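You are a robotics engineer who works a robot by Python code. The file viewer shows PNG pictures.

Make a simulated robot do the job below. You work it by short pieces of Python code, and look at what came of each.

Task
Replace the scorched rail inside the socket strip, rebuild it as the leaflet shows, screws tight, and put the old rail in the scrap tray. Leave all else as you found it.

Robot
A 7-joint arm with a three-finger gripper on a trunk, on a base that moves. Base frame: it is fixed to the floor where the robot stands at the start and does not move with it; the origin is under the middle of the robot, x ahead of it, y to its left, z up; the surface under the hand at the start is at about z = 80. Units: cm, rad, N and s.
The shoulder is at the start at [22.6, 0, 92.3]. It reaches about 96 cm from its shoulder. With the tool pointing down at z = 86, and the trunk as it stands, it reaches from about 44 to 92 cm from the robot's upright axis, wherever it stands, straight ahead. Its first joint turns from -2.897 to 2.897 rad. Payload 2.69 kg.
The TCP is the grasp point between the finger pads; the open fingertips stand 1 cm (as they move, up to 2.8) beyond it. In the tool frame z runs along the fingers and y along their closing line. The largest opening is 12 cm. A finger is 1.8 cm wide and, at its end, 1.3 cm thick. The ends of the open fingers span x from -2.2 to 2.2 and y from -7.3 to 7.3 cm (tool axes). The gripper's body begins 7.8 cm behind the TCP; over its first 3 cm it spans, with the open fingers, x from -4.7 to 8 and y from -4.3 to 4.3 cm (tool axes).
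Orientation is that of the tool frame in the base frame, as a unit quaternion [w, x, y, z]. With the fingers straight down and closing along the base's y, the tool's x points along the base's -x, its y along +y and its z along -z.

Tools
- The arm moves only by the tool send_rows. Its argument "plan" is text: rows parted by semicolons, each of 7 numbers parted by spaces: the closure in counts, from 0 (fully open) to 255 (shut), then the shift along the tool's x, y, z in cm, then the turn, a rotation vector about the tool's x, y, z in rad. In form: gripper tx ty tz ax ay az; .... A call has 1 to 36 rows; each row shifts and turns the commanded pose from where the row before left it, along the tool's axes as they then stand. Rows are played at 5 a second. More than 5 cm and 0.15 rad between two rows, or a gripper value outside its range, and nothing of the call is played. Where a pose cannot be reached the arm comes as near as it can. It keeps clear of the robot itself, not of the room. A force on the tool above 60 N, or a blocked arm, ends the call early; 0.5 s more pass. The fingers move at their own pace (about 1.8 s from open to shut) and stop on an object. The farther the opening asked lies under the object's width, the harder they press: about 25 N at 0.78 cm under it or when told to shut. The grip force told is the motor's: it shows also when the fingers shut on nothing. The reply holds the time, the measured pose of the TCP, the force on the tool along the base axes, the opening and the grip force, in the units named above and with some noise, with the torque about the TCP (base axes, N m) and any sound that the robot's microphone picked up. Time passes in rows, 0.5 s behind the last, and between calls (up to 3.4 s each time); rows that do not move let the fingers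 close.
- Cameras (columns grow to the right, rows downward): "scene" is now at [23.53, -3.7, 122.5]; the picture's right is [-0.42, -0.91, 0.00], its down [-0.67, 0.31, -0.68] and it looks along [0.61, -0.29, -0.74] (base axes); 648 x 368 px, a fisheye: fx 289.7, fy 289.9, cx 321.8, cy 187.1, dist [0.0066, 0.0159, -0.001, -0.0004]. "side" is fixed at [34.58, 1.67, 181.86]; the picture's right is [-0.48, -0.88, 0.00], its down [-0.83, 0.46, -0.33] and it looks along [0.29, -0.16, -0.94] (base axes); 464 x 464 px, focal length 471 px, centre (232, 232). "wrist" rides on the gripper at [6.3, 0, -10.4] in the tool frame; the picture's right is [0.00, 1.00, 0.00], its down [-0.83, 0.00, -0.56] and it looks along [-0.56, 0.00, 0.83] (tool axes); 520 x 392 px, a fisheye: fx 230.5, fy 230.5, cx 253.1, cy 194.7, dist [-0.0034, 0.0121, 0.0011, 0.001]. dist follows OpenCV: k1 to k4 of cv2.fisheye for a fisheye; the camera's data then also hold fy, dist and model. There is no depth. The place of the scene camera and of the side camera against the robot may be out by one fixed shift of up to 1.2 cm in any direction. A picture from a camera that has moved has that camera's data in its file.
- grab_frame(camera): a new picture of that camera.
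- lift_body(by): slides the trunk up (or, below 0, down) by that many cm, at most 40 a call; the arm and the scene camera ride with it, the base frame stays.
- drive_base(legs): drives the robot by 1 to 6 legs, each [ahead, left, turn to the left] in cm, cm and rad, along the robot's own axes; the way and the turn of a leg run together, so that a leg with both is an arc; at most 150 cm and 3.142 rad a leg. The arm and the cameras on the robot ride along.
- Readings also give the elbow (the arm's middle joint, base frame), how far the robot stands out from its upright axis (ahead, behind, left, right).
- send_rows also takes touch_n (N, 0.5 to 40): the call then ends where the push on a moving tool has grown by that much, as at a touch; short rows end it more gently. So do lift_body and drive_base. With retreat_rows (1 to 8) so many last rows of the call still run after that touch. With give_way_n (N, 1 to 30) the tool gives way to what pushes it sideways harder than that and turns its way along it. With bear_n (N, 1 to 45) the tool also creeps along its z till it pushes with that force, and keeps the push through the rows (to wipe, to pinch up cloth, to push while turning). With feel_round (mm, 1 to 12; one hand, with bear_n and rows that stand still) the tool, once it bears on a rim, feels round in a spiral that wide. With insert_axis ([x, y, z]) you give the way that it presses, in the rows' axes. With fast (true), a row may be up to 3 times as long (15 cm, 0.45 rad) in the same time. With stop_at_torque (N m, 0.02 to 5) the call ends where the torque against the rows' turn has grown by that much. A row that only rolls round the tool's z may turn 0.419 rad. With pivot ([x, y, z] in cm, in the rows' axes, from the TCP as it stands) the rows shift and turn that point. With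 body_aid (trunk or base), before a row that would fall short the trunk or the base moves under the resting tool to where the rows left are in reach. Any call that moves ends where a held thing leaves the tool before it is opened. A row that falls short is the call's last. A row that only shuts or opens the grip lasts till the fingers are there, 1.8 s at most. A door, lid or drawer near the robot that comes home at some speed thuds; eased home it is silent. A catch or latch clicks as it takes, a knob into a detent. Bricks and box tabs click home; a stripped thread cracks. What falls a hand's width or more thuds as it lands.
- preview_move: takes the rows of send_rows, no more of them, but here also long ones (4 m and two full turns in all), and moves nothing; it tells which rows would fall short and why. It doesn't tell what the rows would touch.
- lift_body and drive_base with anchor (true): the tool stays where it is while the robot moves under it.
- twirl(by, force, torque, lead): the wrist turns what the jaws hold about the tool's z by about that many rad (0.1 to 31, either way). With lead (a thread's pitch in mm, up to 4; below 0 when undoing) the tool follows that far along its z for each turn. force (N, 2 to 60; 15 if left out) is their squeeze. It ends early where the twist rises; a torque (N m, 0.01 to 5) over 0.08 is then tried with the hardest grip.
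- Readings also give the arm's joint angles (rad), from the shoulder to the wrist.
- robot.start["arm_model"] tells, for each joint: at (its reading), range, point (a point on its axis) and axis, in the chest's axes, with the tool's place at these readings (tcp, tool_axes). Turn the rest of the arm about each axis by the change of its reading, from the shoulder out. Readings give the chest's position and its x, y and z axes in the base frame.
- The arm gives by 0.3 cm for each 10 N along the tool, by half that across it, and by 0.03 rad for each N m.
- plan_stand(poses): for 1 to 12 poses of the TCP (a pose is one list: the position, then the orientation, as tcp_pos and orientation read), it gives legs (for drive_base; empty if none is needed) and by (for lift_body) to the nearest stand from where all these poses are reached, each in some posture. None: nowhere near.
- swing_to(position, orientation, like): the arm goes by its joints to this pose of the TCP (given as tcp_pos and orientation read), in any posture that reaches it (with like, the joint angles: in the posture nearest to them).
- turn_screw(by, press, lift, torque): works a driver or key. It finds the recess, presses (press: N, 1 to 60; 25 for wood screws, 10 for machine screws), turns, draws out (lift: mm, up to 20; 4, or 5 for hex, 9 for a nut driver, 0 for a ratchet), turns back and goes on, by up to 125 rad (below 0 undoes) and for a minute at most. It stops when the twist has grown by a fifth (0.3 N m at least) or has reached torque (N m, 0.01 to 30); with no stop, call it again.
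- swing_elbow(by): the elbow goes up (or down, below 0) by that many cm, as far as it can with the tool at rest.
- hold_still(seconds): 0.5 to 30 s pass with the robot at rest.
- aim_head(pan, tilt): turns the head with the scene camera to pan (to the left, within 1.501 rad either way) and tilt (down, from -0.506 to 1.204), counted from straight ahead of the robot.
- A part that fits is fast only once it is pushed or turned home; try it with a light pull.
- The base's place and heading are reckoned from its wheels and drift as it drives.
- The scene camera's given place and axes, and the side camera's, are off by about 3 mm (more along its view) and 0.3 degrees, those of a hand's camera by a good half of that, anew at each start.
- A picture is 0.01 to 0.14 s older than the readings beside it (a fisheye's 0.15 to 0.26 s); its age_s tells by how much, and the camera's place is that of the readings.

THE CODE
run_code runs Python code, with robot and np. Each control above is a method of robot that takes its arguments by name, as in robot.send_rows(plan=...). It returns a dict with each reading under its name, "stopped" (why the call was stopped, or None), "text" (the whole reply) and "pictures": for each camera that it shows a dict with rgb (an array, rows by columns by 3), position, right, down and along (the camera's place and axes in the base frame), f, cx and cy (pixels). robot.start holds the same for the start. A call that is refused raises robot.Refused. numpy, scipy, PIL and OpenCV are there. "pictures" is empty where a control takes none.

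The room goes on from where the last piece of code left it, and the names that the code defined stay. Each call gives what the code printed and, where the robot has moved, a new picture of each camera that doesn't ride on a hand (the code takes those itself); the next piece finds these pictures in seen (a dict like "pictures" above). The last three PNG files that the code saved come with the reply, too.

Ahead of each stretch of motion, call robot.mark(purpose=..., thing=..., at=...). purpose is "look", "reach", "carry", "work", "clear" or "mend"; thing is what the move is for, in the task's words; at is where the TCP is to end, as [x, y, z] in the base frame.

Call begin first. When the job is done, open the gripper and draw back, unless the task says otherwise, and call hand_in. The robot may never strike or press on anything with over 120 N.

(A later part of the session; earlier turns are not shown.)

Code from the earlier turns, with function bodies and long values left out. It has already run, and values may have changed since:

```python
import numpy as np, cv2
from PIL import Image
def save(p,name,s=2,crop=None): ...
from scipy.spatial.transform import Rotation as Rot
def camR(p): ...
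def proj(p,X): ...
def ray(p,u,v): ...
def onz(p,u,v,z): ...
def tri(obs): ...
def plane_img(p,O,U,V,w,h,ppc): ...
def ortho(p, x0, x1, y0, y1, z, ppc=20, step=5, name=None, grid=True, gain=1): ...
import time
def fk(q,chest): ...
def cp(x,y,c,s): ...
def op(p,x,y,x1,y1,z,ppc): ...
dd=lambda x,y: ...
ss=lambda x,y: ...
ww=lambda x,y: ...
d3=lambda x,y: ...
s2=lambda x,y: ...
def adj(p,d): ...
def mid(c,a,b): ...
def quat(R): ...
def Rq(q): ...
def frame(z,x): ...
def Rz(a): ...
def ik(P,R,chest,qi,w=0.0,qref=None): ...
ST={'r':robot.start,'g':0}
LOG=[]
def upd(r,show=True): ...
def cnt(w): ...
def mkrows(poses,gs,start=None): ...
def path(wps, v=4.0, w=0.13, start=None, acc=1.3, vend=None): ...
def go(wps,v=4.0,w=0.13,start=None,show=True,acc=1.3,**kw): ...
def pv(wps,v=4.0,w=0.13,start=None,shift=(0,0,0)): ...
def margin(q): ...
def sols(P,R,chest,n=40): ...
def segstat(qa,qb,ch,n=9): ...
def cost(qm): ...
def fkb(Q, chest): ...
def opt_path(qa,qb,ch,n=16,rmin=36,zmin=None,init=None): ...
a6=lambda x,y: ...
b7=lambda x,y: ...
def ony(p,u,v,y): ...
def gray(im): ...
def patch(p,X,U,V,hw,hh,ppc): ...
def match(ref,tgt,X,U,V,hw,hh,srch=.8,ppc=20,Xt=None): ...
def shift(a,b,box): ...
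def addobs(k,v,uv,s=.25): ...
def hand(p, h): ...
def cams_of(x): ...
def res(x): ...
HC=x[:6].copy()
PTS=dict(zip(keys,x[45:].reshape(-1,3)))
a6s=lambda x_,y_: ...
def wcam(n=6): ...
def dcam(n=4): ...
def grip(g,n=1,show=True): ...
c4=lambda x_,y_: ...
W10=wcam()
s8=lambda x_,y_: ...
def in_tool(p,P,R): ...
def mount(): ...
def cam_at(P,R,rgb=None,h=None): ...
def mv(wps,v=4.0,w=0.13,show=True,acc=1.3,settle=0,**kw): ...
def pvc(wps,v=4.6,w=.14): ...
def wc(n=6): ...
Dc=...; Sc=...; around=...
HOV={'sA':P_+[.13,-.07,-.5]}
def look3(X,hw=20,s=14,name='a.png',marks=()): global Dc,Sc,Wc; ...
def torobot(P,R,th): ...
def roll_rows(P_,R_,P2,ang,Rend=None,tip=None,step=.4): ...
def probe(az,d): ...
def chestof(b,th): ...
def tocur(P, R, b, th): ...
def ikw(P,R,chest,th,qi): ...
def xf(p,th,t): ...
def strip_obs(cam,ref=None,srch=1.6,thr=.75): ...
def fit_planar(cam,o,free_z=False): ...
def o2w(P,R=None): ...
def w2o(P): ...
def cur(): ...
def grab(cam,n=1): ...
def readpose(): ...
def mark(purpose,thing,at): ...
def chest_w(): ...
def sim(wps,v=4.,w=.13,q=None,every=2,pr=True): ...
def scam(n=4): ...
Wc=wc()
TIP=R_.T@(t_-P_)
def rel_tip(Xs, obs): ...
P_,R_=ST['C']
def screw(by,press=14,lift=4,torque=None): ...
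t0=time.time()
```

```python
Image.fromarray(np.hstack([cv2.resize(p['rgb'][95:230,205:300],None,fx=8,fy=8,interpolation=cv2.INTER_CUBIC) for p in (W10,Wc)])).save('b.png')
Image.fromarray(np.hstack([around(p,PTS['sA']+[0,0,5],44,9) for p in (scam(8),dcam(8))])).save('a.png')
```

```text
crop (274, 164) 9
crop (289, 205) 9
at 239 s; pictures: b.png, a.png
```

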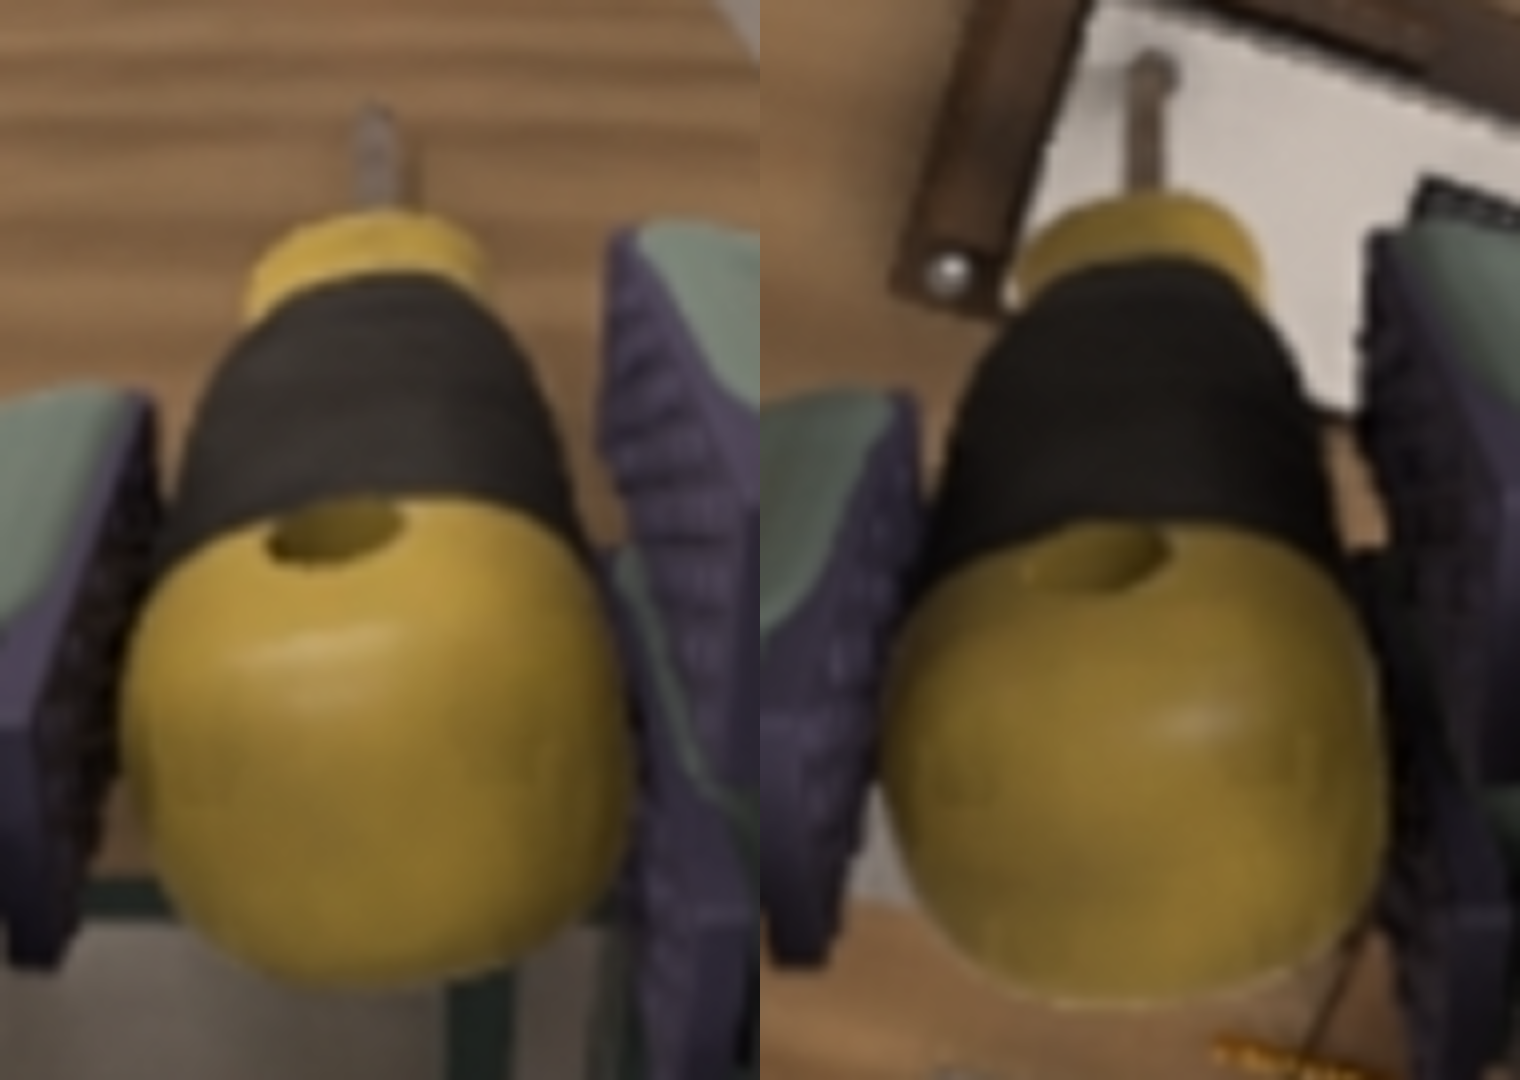

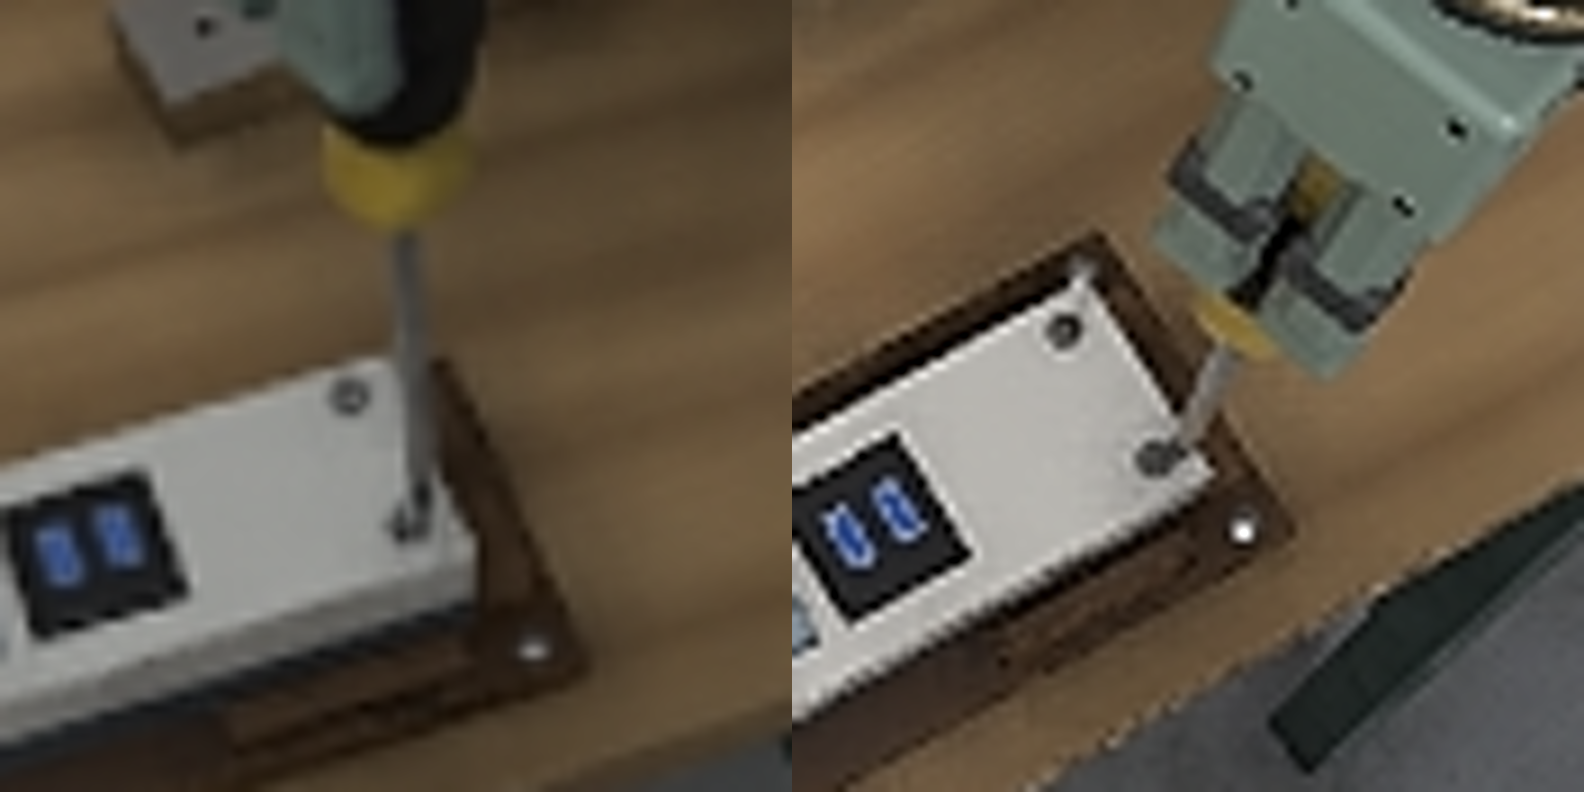

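```python
def collar(p):
    # top edge of the yellow collar and the shaft's column, in the hand picture
    a=p['rgb'].astype(float);yel=(a[...,0]+a[...,1])/2-a[...,2]*1.35;yel=yel/(a.sum(2)/3+10)
    col=yel[110:131,251:257].mean(1);k=np.argmax(col);hi=col[k];lo=np.median(col[:5]);th=(hi+lo)/2
    j=k
    while j>0 and col[j]>th: j-=1
    v=110+j+(th-col[j])/(col[j+1]-col[j])
    row=yel[int(round(v+5)),228:278];m=(row>row.max()*.6);w_=np.clip(row-row.max()*.5,0,row.max()*.25)
    return v,228+(w_*np.arange(50)).sum()/w_.sum()
print(collar(W10),collar(Wc))
C10=collar(W10)
def tip_from(p):
    v,u=collar(p);uv=np.array([251.4+(u-C10[1])*1.2,107.4+(v-C10[0])*2.05])
    m=hand(mount(),HC);d=ray(m,*uv);return m['position']+d*(19.07-m['position'][2])/d[2],uv
TIP,TIPUV=tip_from(Wc);print(TIP,TIPUV)
def upright(R_):
    d=R_@TIP/np.linalg.norm(TIP);a=np.cross(d,[0,0,-1]);return Rot.from_rotvec(a).as_matrix()@R_
P_,R_=ST['C'];hd=onz(Wc,253.6,103.6,85.3);print('head',hd,'tip',P_+R_@TIP)
Rn=upright(R_);Pn=np.r_[hd[:2],85.85]-Rn@TIP
mv([(Pn,Rn)],v=.5,show=False)
screw(-25)
look3(PTS['sA']);print(tip_from(Wc))
```

```text
(np.float64(121.22666320720094), np.float64(250.84372753112476)) (np.float64(118.93039384675753), np.float64(252.67574024787748))
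[ 0.266  0.202 19.07 ] [253.598 102.693]
head [ 48.518 -29.754  85.3  ] tip [ 48.346 -29.811  85.621]
t 289.0 tcp [49.96, -31.03, 103.98] q [0.005, -0.054, 0.999, -0.004] F [0.5, -0.1, 0.7] T [-0.02, -0.01, 0.03] w 3.32 gf 24.7 stop: None
    joint angles: [0.485, 1.702, -0.908, 2.15, -1.072, 2.026, -2.246]
    turned: -13.893
tip [ 49.967 -29.944  84.86 ] lean 0.7
crop (236, 75) 14
crop (298, 203) 14
crop (308, 236) 14
(array([ 0.65 ,  0.203, 19.07 ]), array([253.682,  99.905]))
at 290 s; pictures: scene, side, a.png
```

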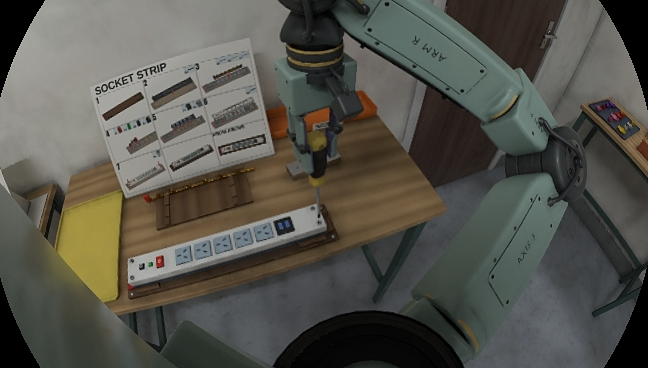

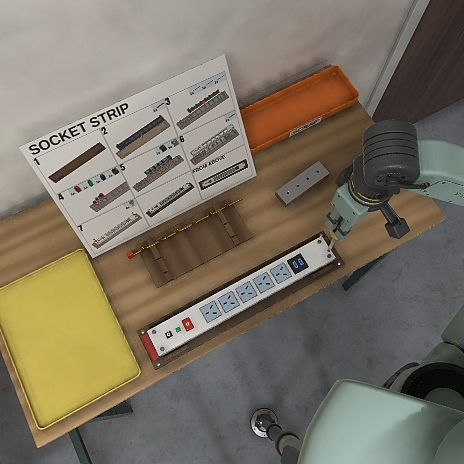

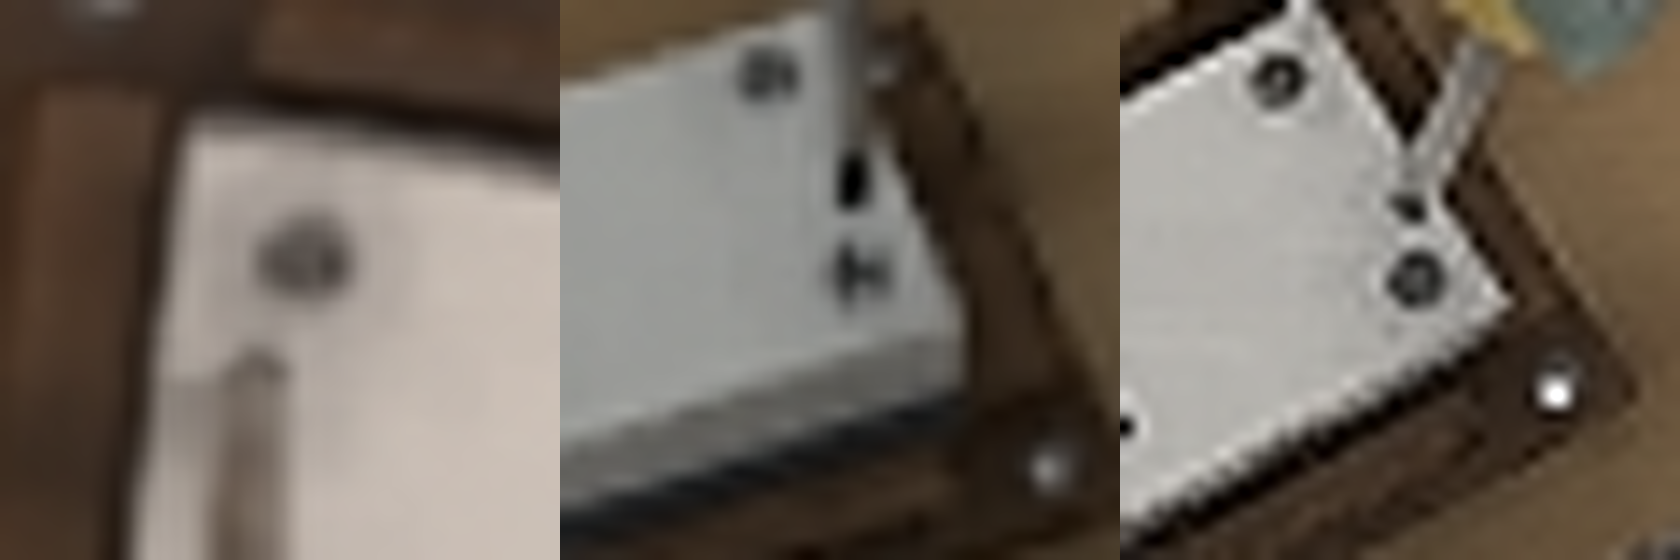

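```python
VW=[]   # stored hand views
_wc=wc
def wc(n=6):
    c=_wc(n);VW.append(c);return c
VW.append(Wc)
TIP,TIPUV=tip_from(Wc)
Rn=frame([0,0,-1],[-1,0,0])
def tp(X,R): return (np.array(X,float)-R@TIP,R)
P_,R_=ST['C'];t_=P_+R_@TIP;print(t_)
mark('mend','screwdriver, to set it straight in the grip',tp([52.9,-27.5,83.6],Rn)[0])
mv([tp(t_+[.3,0,1.2],R_),tp([53.9,-27.6,86.2],Rn),tp([54.7,-27.5,85.3],Rn),tp([54.7,-27.5,83.6],Rn)],v=1.5,show=False)
r=mv([tp([52.9,-27.5,83.6],Rn)],v=.4,settle=3)
look3(np.array([53.5,-27.5,84.5]));print(tip_from(Wc))
```

```text
[ 49.586 -29.992  84.856]
t 293.8 tcp [53.53, -28.79, 102.67] q [0.003, 0.01, 1.0, -0.002] F [0.8, 0.4, -0.9] T [0.03, -0.13, -0.02] w 3.32 gf 24.9 stop: None
    mean force: [0.76, 0.09, -0.61]
    joint angles: [0.513, 1.923, -1.101, 2.087, -1.03, 1.77, -2.231]
    joints allow a turn about the tool's z of: [5.236, -0.873]
    resid [ 0.03  0.04 -0.01] [-3.2 -5.9  3.5]
crop (233, 85) 14
crop (280, 189) 14
crop (287, 223) 14
(array([-0.045,  0.057, 19.07 ]), array([252.581, 105.146]))
at 294 s; pictures: scene, side, a.png
```

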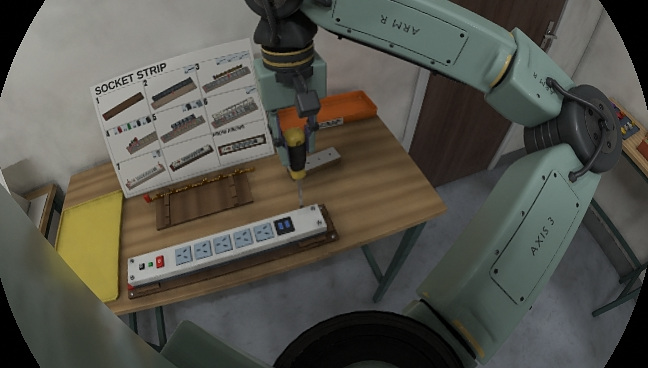

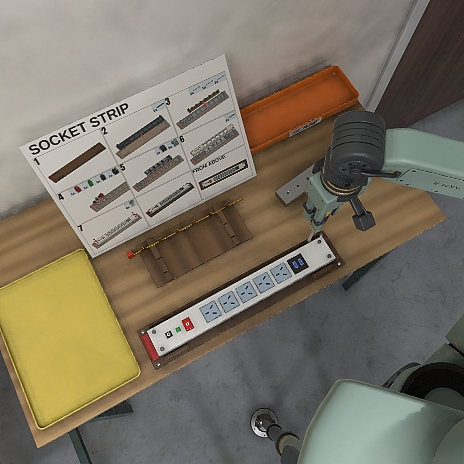

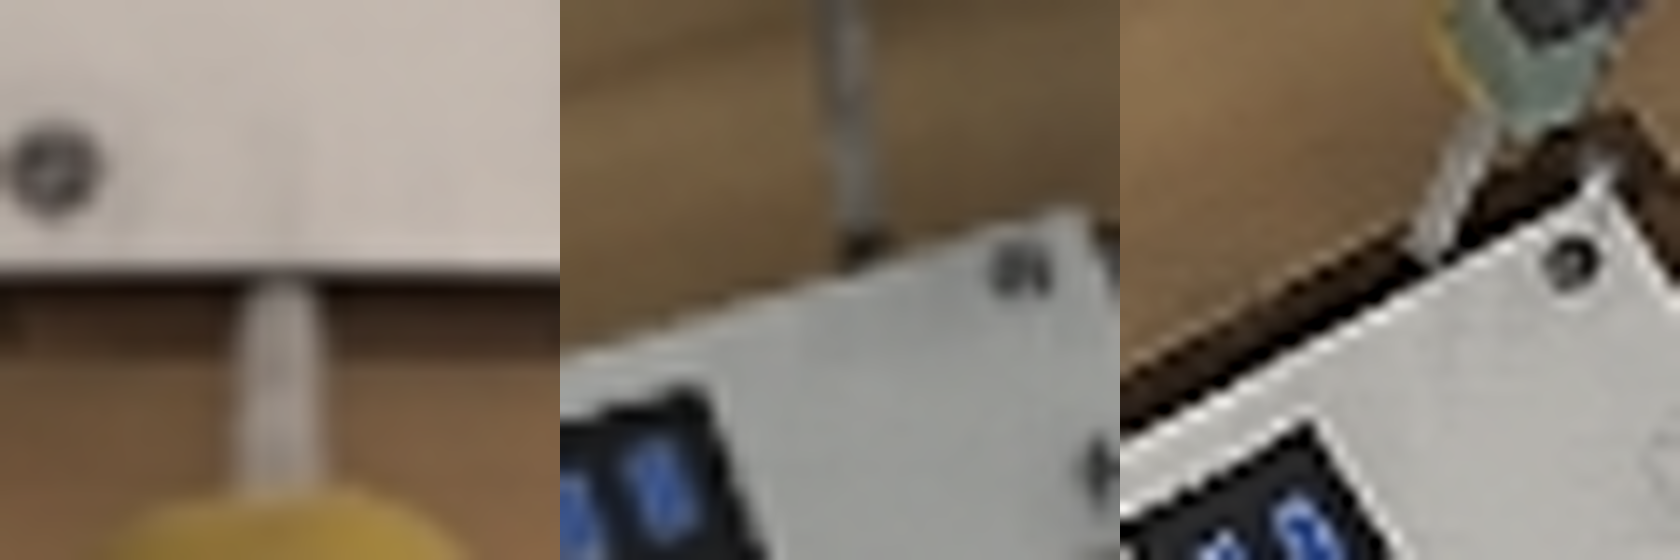

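```python
P_,R_=ST['C'];mv([(P_+[-.3,0,0],R_)],v=.4,show=False)
TIP=np.array([-.36,0.,19.07])
Rs=frame([0,0,-1],[1,0,0])
P_,R_=ST['C']
mark('reach','near right cover screw',tp([49.2,-29.77,86],Rs)[0])
mv([(P_+[.35,0,.6],R_),(P_+[.3,0,2.7],R_@Rz(.25)),tp([51,-29,86.6],R_@Rz(1.7)),tp([49.2,-29.77,86.1],Rs)],v=2,w=.145,settle=3)
look3(PTS['sA']);print(tip_from(Wc));save(Wc,'w.png',6,(170,60,330,180))
```

```text
t 300.4 tcp [49.38, -30.84, 105.08] q [0.002, 1.0, -0.012, 0.001] F [0.9, 0.4, -1.0] T [-0.02, 0.0, -0.03] w 3.32 gf 24.7 stop: None
    mean force: [0.23, 0.17, -0.87]
    joint angles: [0.696, 2.018, -1.021, 2.133, -0.899, 1.742, 0.822]
    joints allow a turn about the tool's z of: [2.269, -4.014]
    resid [ 0.12  0.05 -0.02] [-4.4 -2.1  1.1]
crop (232, 86) 14
crop (298, 202) 14
crop (308, 236) 14
(array([-0.325,  0.209, 19.07 ]), array([253.68 , 107.282]))
at 300 s; pictures: scene, side, a.png, w.png
```

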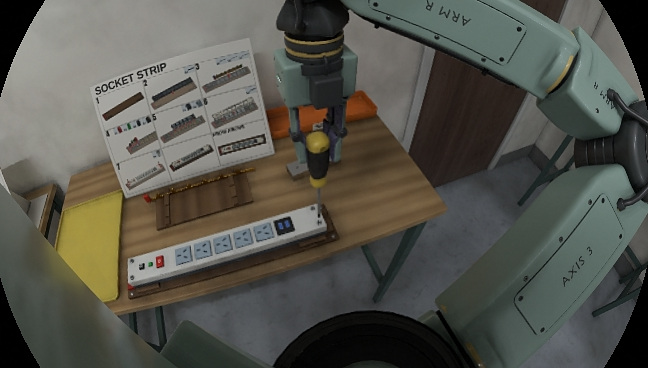

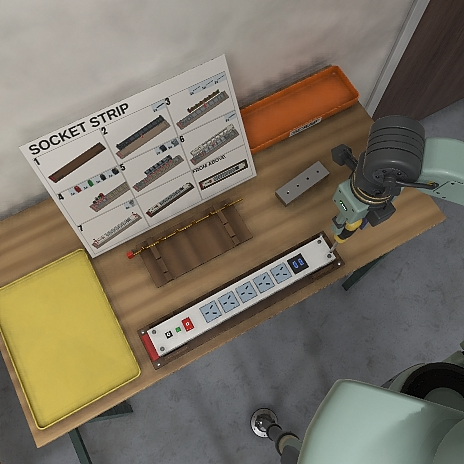

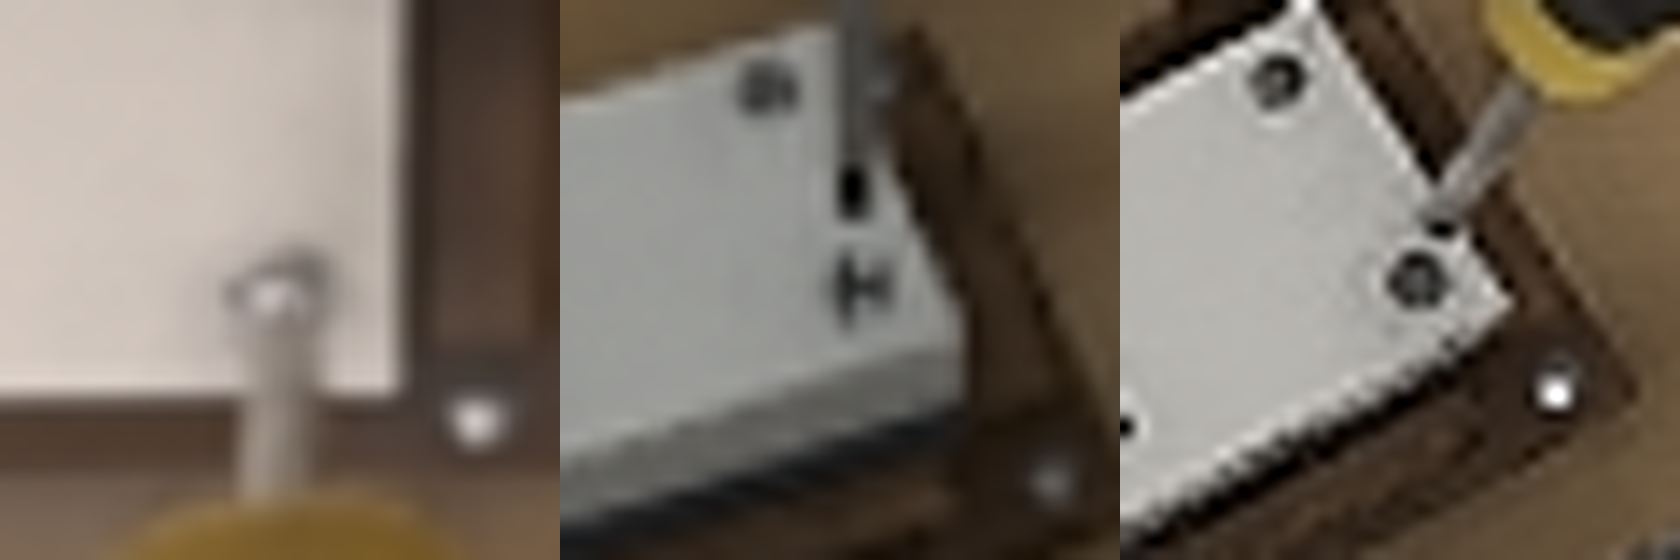

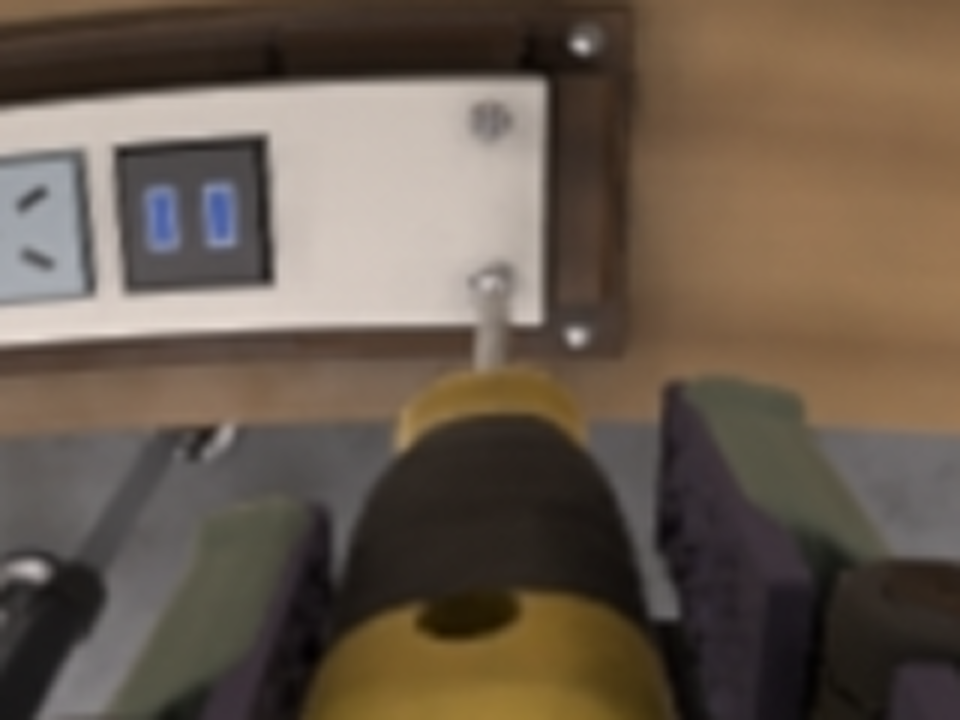

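```python
def readcam(c):
    (P1,R1),p=c['read'];m=mount();R2_=camR(p).T@camR(m);Rm=Rot.from_matrix(np.array([R1,R2_])).mean().as_matrix()
    return (P1+p['position']-Rm@m['position'])/2,Rm
for i,c in enumerate(VW):
    for nm,cc in (('tracked',c),('read',cam_at(*readcam(c),c['rgb']))):
        o=strip_obs(cc,srch=1.0);v,e=fit_planar(cc,o,True)
        X=PTS['sA'];print(i,nm,len(o),'camera must shift by',(Rz(v[0])@X+np.r_[v[1:3],v[3]]-X).round(2),'turn %.4f'%v[0],'e %.2f'%e)
o=[(Sc,cp(862-560,284,(298,202),14),cp(853-560,222,(298,202),14),1),(Dc,cp(1417-1120,279,(308,236),14),cp(1433-1120,238,(308,236),14),1),(Wc,cp(277,291,(232,86),14),(251.8,107.3),1)]
print(rel_tip(PTS['sA']+[0,0,.35],o),rel_tip(PTS['sA']+[0,0,.35],o[:2]))
print(ST['C'][0]+ST['C'][1]@TIP)
```

```text
0 tracked 8 camera must shift by [ 0.44 -0.12 -0.13] turn -0.0038 e 0.05
0 read 8 camera must shift by [ 0.45 -0.13 -0.14] turn -0.0039 e 0.05
1 tracked 8 camera must shift by [ 0.55 -0.13 -0.26] turn 0.0022 e 0.06
1 read 8 camera must shift by [ 0.4  -0.13 -0.12] turn -0.0017 e 0.05
2 tracked 8 camera must shift by [ 0.06 -0.13 -0.18] turn -0.0018 e 0.05
2 read 8 camera must shift by [-0.06 -0.13  0.01] turn -0.0022 e 0.05
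(array([ 0.18 , -0.042,  1.39 ]), array([ 0.45, -0.22, -0.15,  0.25, -0.18, -0.07])) (array([ 0.179, -0.007,  1.417]), array([ 0.27, -0.24, -0.27,  0.3 ]))
[ 49.2  -29.77  86.1 ]
at 300 s; pictures: none, as the robot has not moved
```

```python
P_,R_=ST['C'];TIP=np.array([-.5,0.0,19.07])
SC={'sA':(P_+R_@TIP)[:2]+[-.18,.03]};print(SC)
def run(rows,show=True,**kw):
    r=upd(robot.send_rows(plan='; '.join(rows),**kw),False)
    if show:
        print('t',r['time_s'],'F',r.get('mean force',r['wrist_force']),'T',r['torque'],'w',r['gripper_width'],'q',r['joint angles'],'z',r['tcp_pos'][2],'stop:',r['stopped'],[l for l in r['text'].split('\n') if any(k in l for k in ('sound','short','heard','click','crack'))])
    return r
def prow(seq,**kw):
    # seq: list of (dx,dy,dz in table axes, roll); about the tip
    P,R=ST['C'];t=P+R@TIP;rows=[]
    for d,a in seq:
        rows.append('255 %.4f %.4f %.4f 0 0 %.5f'%(*(R.T@np.array(d,float)),a));t=t+d;R=R@Rz(a)
    r=run(rows,pivot=[float(v) for v in TIP],**kw);ST['C']=(t-R@TIP,R);return r
Z0=np.zeros(3);dn=lambda d:np.array([0,0,-d])
mark('work','near right cover screw',np.r_[SC['sA'],104])
t_=P_+R_@TIP;d0=np.r_[SC['sA']-t_[:2],-.5]
print(robot.preview_move(plan='; '.join(['255 0 0 0 0 0 0.39']*4+['255 0 0 0 0 0 -0.39']*12))['text'])
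r=prow([(d0,0)]+[(Z0,np.pi/8)]*4+[(Z0,0)]*2)
P1,R1=readpose();print(P1-ST['C'][0],Rot.from_matrix(R1@ST['C'][1].T).as_rotvec())
look3(PTS['sA']);print(tip_from(Wc),ST['C'][0]+ST['C'][1]@TIP)
```

```text
{'sA': array([ 48.88, -29.74])}
every row is in reach
t 301.9 F [0.04, 0.01, -0.85] T [-0.03, 0.02, 0.01] w 3.32 q [0.737, 2.025, -1.023, 2.157, -0.892, 1.721, 2.37] z 104.51 stop: None []
[ 0.119  0.029 -0.16 ] [-0.004 -0.002  0.003]
crop (231, 86) 14
crop (298, 202) 14
crop (308, 236) 14
(array([-0.438, -0.16 , 19.07 ]), array([250.839, 108.115])) [ 48.88 -29.74  85.6 ]
at 302 s; pictures: scene, side, a.png
```

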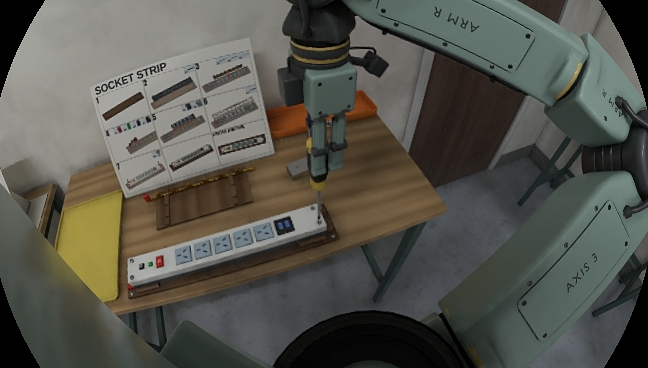

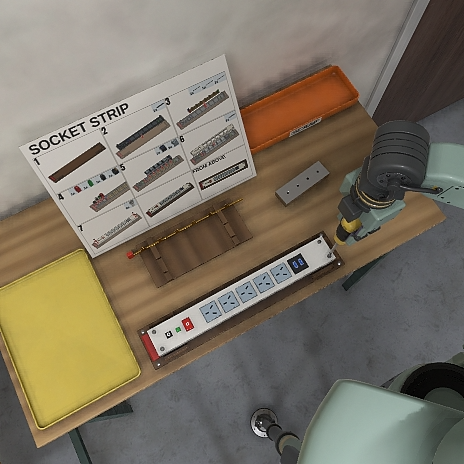

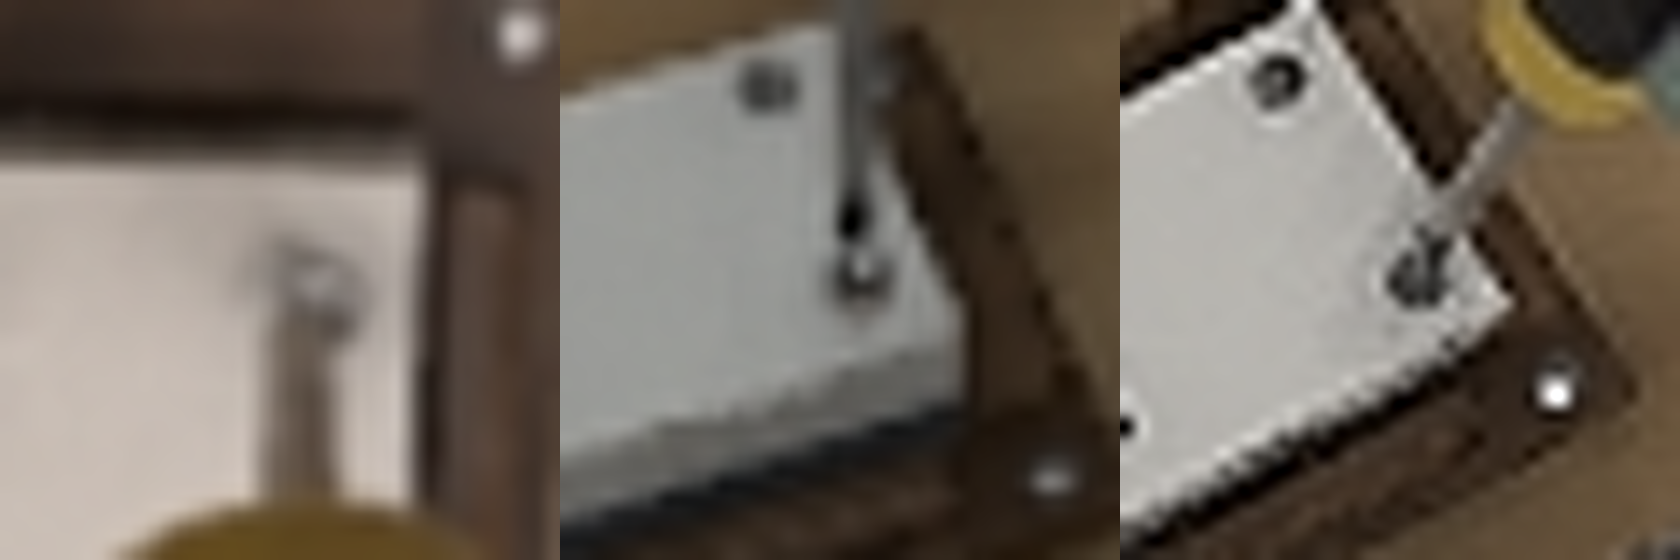

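```python
TIP=np.array([-.6,-.045,19.07]);SC['sA']=np.array([48.775,-29.695])
def tipnow(): return ST['C'][0]+ST['C'][1]@TIP
d0=np.r_[SC['sA']-tipnow()[:2],-.3]
prow([(d0,0),(dn(.25),0),(dn(.2),0),(dn(.15),0),(Z0,0),(Z0,0),(Z0,0)]);print(tipnow())
look3(PTS['sA'])
```

```text
t 303.4 F [-0.78, 0.32, 4.13] T [0.08, 0.06, 0.03] w 3.32 q [0.74, 2.016, -1.031, 2.171, -0.897, 1.71, 2.37] z 103.95 stop: None []
[ 48.775 -29.695  84.7  ]
crop (229, 88) 14
crop (298, 202) 14
crop (308, 236) 14
at 303 s; pictures: scene, side, a.png
```

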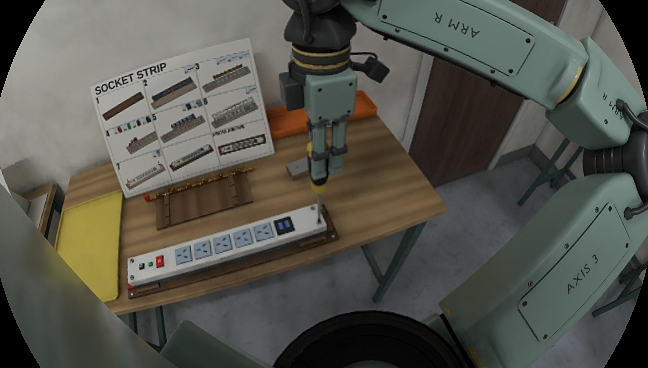

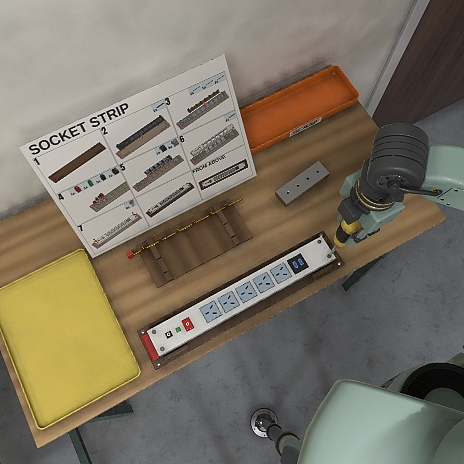

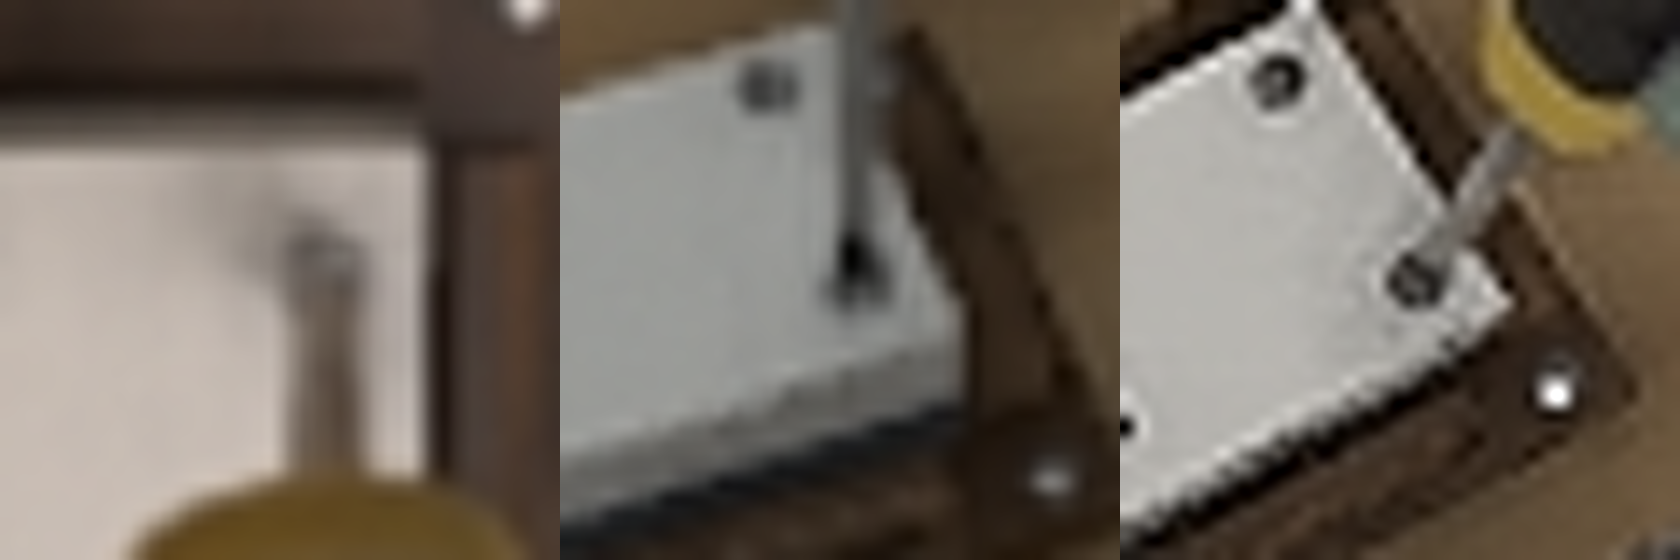

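```python
Q8=np.pi/8
prow([(np.array([-.04,.01,-.1]),-Q8/2),(dn(.1),-Q8/2),(Z0,-Q8/2),(Z0,-Q8/2),(Z0,-Q8),(Z0,-Q8)]+[(Z0,0)]*3);print(tipnow())
if -2<ST['r']['mean force'][2]<16 and np.hypot(*ST['r']['mean force'][:2])<3:
    add=np.clip((9-ST['r']['mean force'][2])*.03,-.1,.3)
    prow([(dn(add),-Q8)]+[(Z0,-Q8)]*3+[(Z0,0)]*3);print(tipnow())
    prow([(Z0,-Q8)]*4+[(Z0,0)]*3);print(tipnow())
look3(PTS['sA']);print(tip_from(Wc))
```

```text
Traceback (most recent call last):
  File "code52", line 3, in <module>
    prow([(np.array([-.04,.01,-.1]),-Q8/2),(dn(.1),-Q8/2),(Z0,-Q8/2),(Z0,-Q8/2),(Z0,-Q8),(Z0,-Q8)]+[(Z0,0)]*3);print(tipnow())
    ~~~~^^^^^^^^^^^^^^^^^^^^^^^^^^^^^^^^^^^^^^^^^^^^^^^^^^^^^^^^^^^^^^^^^^^^^^^^^^^^^^^^^^^^^^^^^^^^^^^^^^^^^^
  File "code50", line 14, in prow
    r=run(rows,pivot=[float(v) for v in TIP],**kw);ST['C']=(t-R@TIP,R);return r
  File "code50", line 5, in run
    r=upd(robot.send_rows(plan='; '.join(rows),**kw),False)
          ~~~~~~~~~~~~~~~^^^^^^^^^^^^^^^^^^^^^^^^^^^
Refused: row 5 steps farther than a row can; nothing moved
at 303 s; pictures: scene, side
```

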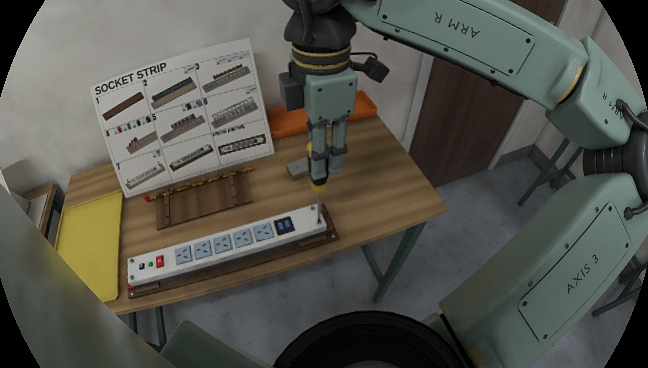

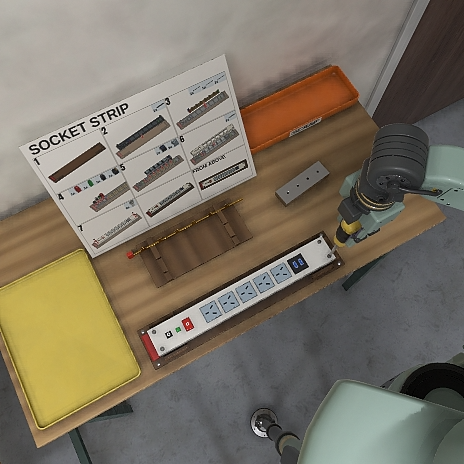

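```python
Q=np.pi/10
prow([(np.array([-.04,.01,-.1]),-Q/3),(dn(.1),-Q/3),(Z0,-Q/3),(Z0,-Q),(Z0,-Q),(Z0,-Q),(Z0,-Q)]+[(Z0,0)]*3);print(tipnow())
if -2<ST['r']['mean force'][2]<16 and np.hypot(*ST['r']['mean force'][:2])<3:
    add=np.clip((9-ST['r']['mean force'][2])*.03,-.1,.3)
    prow([(dn(add),0)]+[(Z0,-Q)]*5+[(Z0,0)]*3);print(tipnow())
    prow([(Z0,-Q)]*5+[(Z0,0)]*3);print(tipnow())
look3(PTS['sA']);print(tip_from(Wc))
```

```text
t 305.5 F [0.78, 0.39, 4.99] T [0.16, -0.12, -0.12] w 3.27 q [0.648, 1.892, -0.997, 2.178, -0.972, 1.806, 0.904] z 103.76 stop: None []
[ 48.735 -29.685  84.5  ]
t 307.5 F [1.0, -0.52, 5.72] T [0.06, -0.11, -0.29] w 3.07 q [0.625, 1.878, -0.984, 2.196, -0.97, 1.822, -0.623] z 103.57 stop: None []
[ 48.735 -29.685  84.38 ]
t 308.5 F [0.7, -0.1, -1.2] T [0.01, -0.03, 0.01] w 0.0 q [0.634, 1.881, -0.976, 2.199, -0.958, 1.826, -1.251] z 103.48 stop: stopped in row 4: the held thing left the tool; the commanded pose is now the measured one []
[ 48.735 -29.685  84.38 ]
crop (231, 92) 14
crop (298, 202) 14
crop (308, 236) 14
(array([ 2.369, -2.124, 19.07 ]), array([235.174,  87.02 ]))
at 309 s; pictures: scene, side, a.png
```

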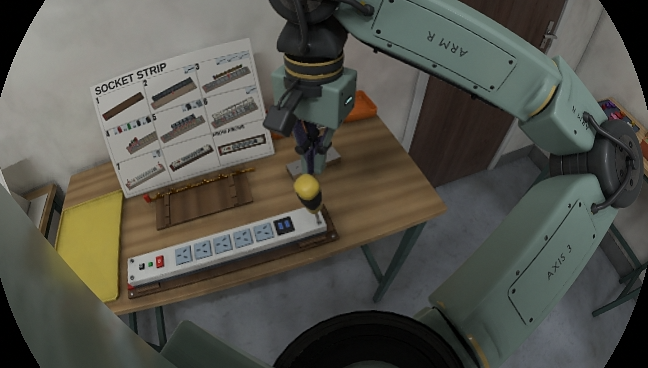

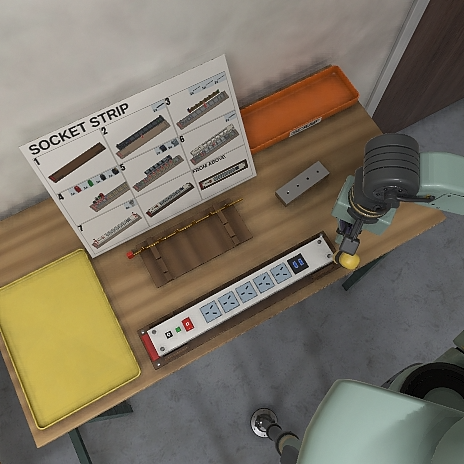

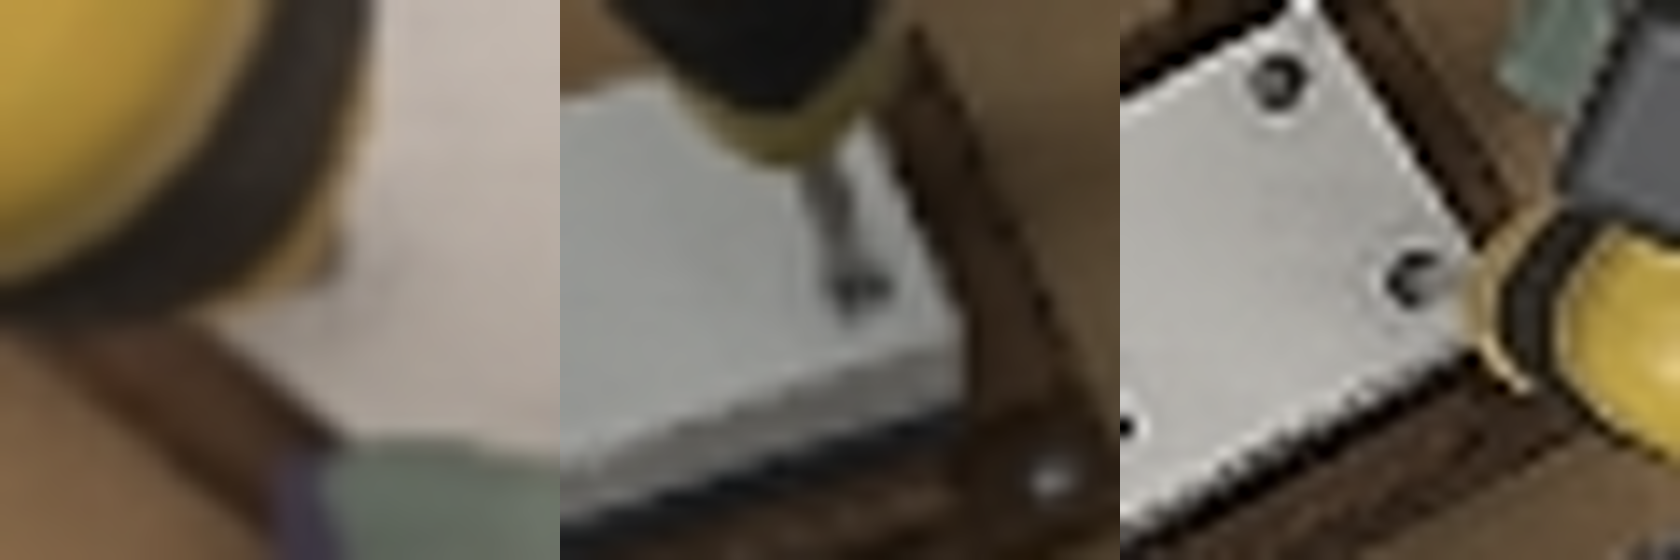

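```python
Wc=hand(grab('wrist',4),HC);Sc=scam();Dc=dcam()
save(Wc,'w.png',2.5);save(Sc,'s.png',2.5);save(Dc,'d.png',2.5)
print(LOG[-1]['text'])
```

```text
time_s: 308.5
tcp_pos: [48.37, -30.08, 103.48]
orientation: [0.003, 0.467, 0.884, -0.001]
wrist_force: [0.7, -0.1, -1.2]
torque: [0.01, -0.03, 0.01]
gripper_width: 0.0
grip_force: 15.0
joint angles: [0.634, 1.881, -0.976, 2.199, -0.958, 1.826, -1.251]
elbow: [25.05, -55.44, 115.8]
joints allow a turn about the tool's z of: [4.363, -1.745]
trunk travel left (down, up): [-60.8, 0.5]
robot x, y, heading: [3.1, -6.11, -0.826]
stands out: [58.5, 30.6, 30.6, 30.6]
chest position: [11.6, -15.08, 102.97]
chest axes: [[0.6792, -0.7339, -0.0001], [0.7339, 0.6792, -0.0001], [0.0001, 0.0, 1.0]]
head pan, tilt: [0.452, 0.901]
stopped in row 4: the held thing left the tool; the commanded pose is now the measured one
at 309 s; pictures: w.png, s.png, d.png
```

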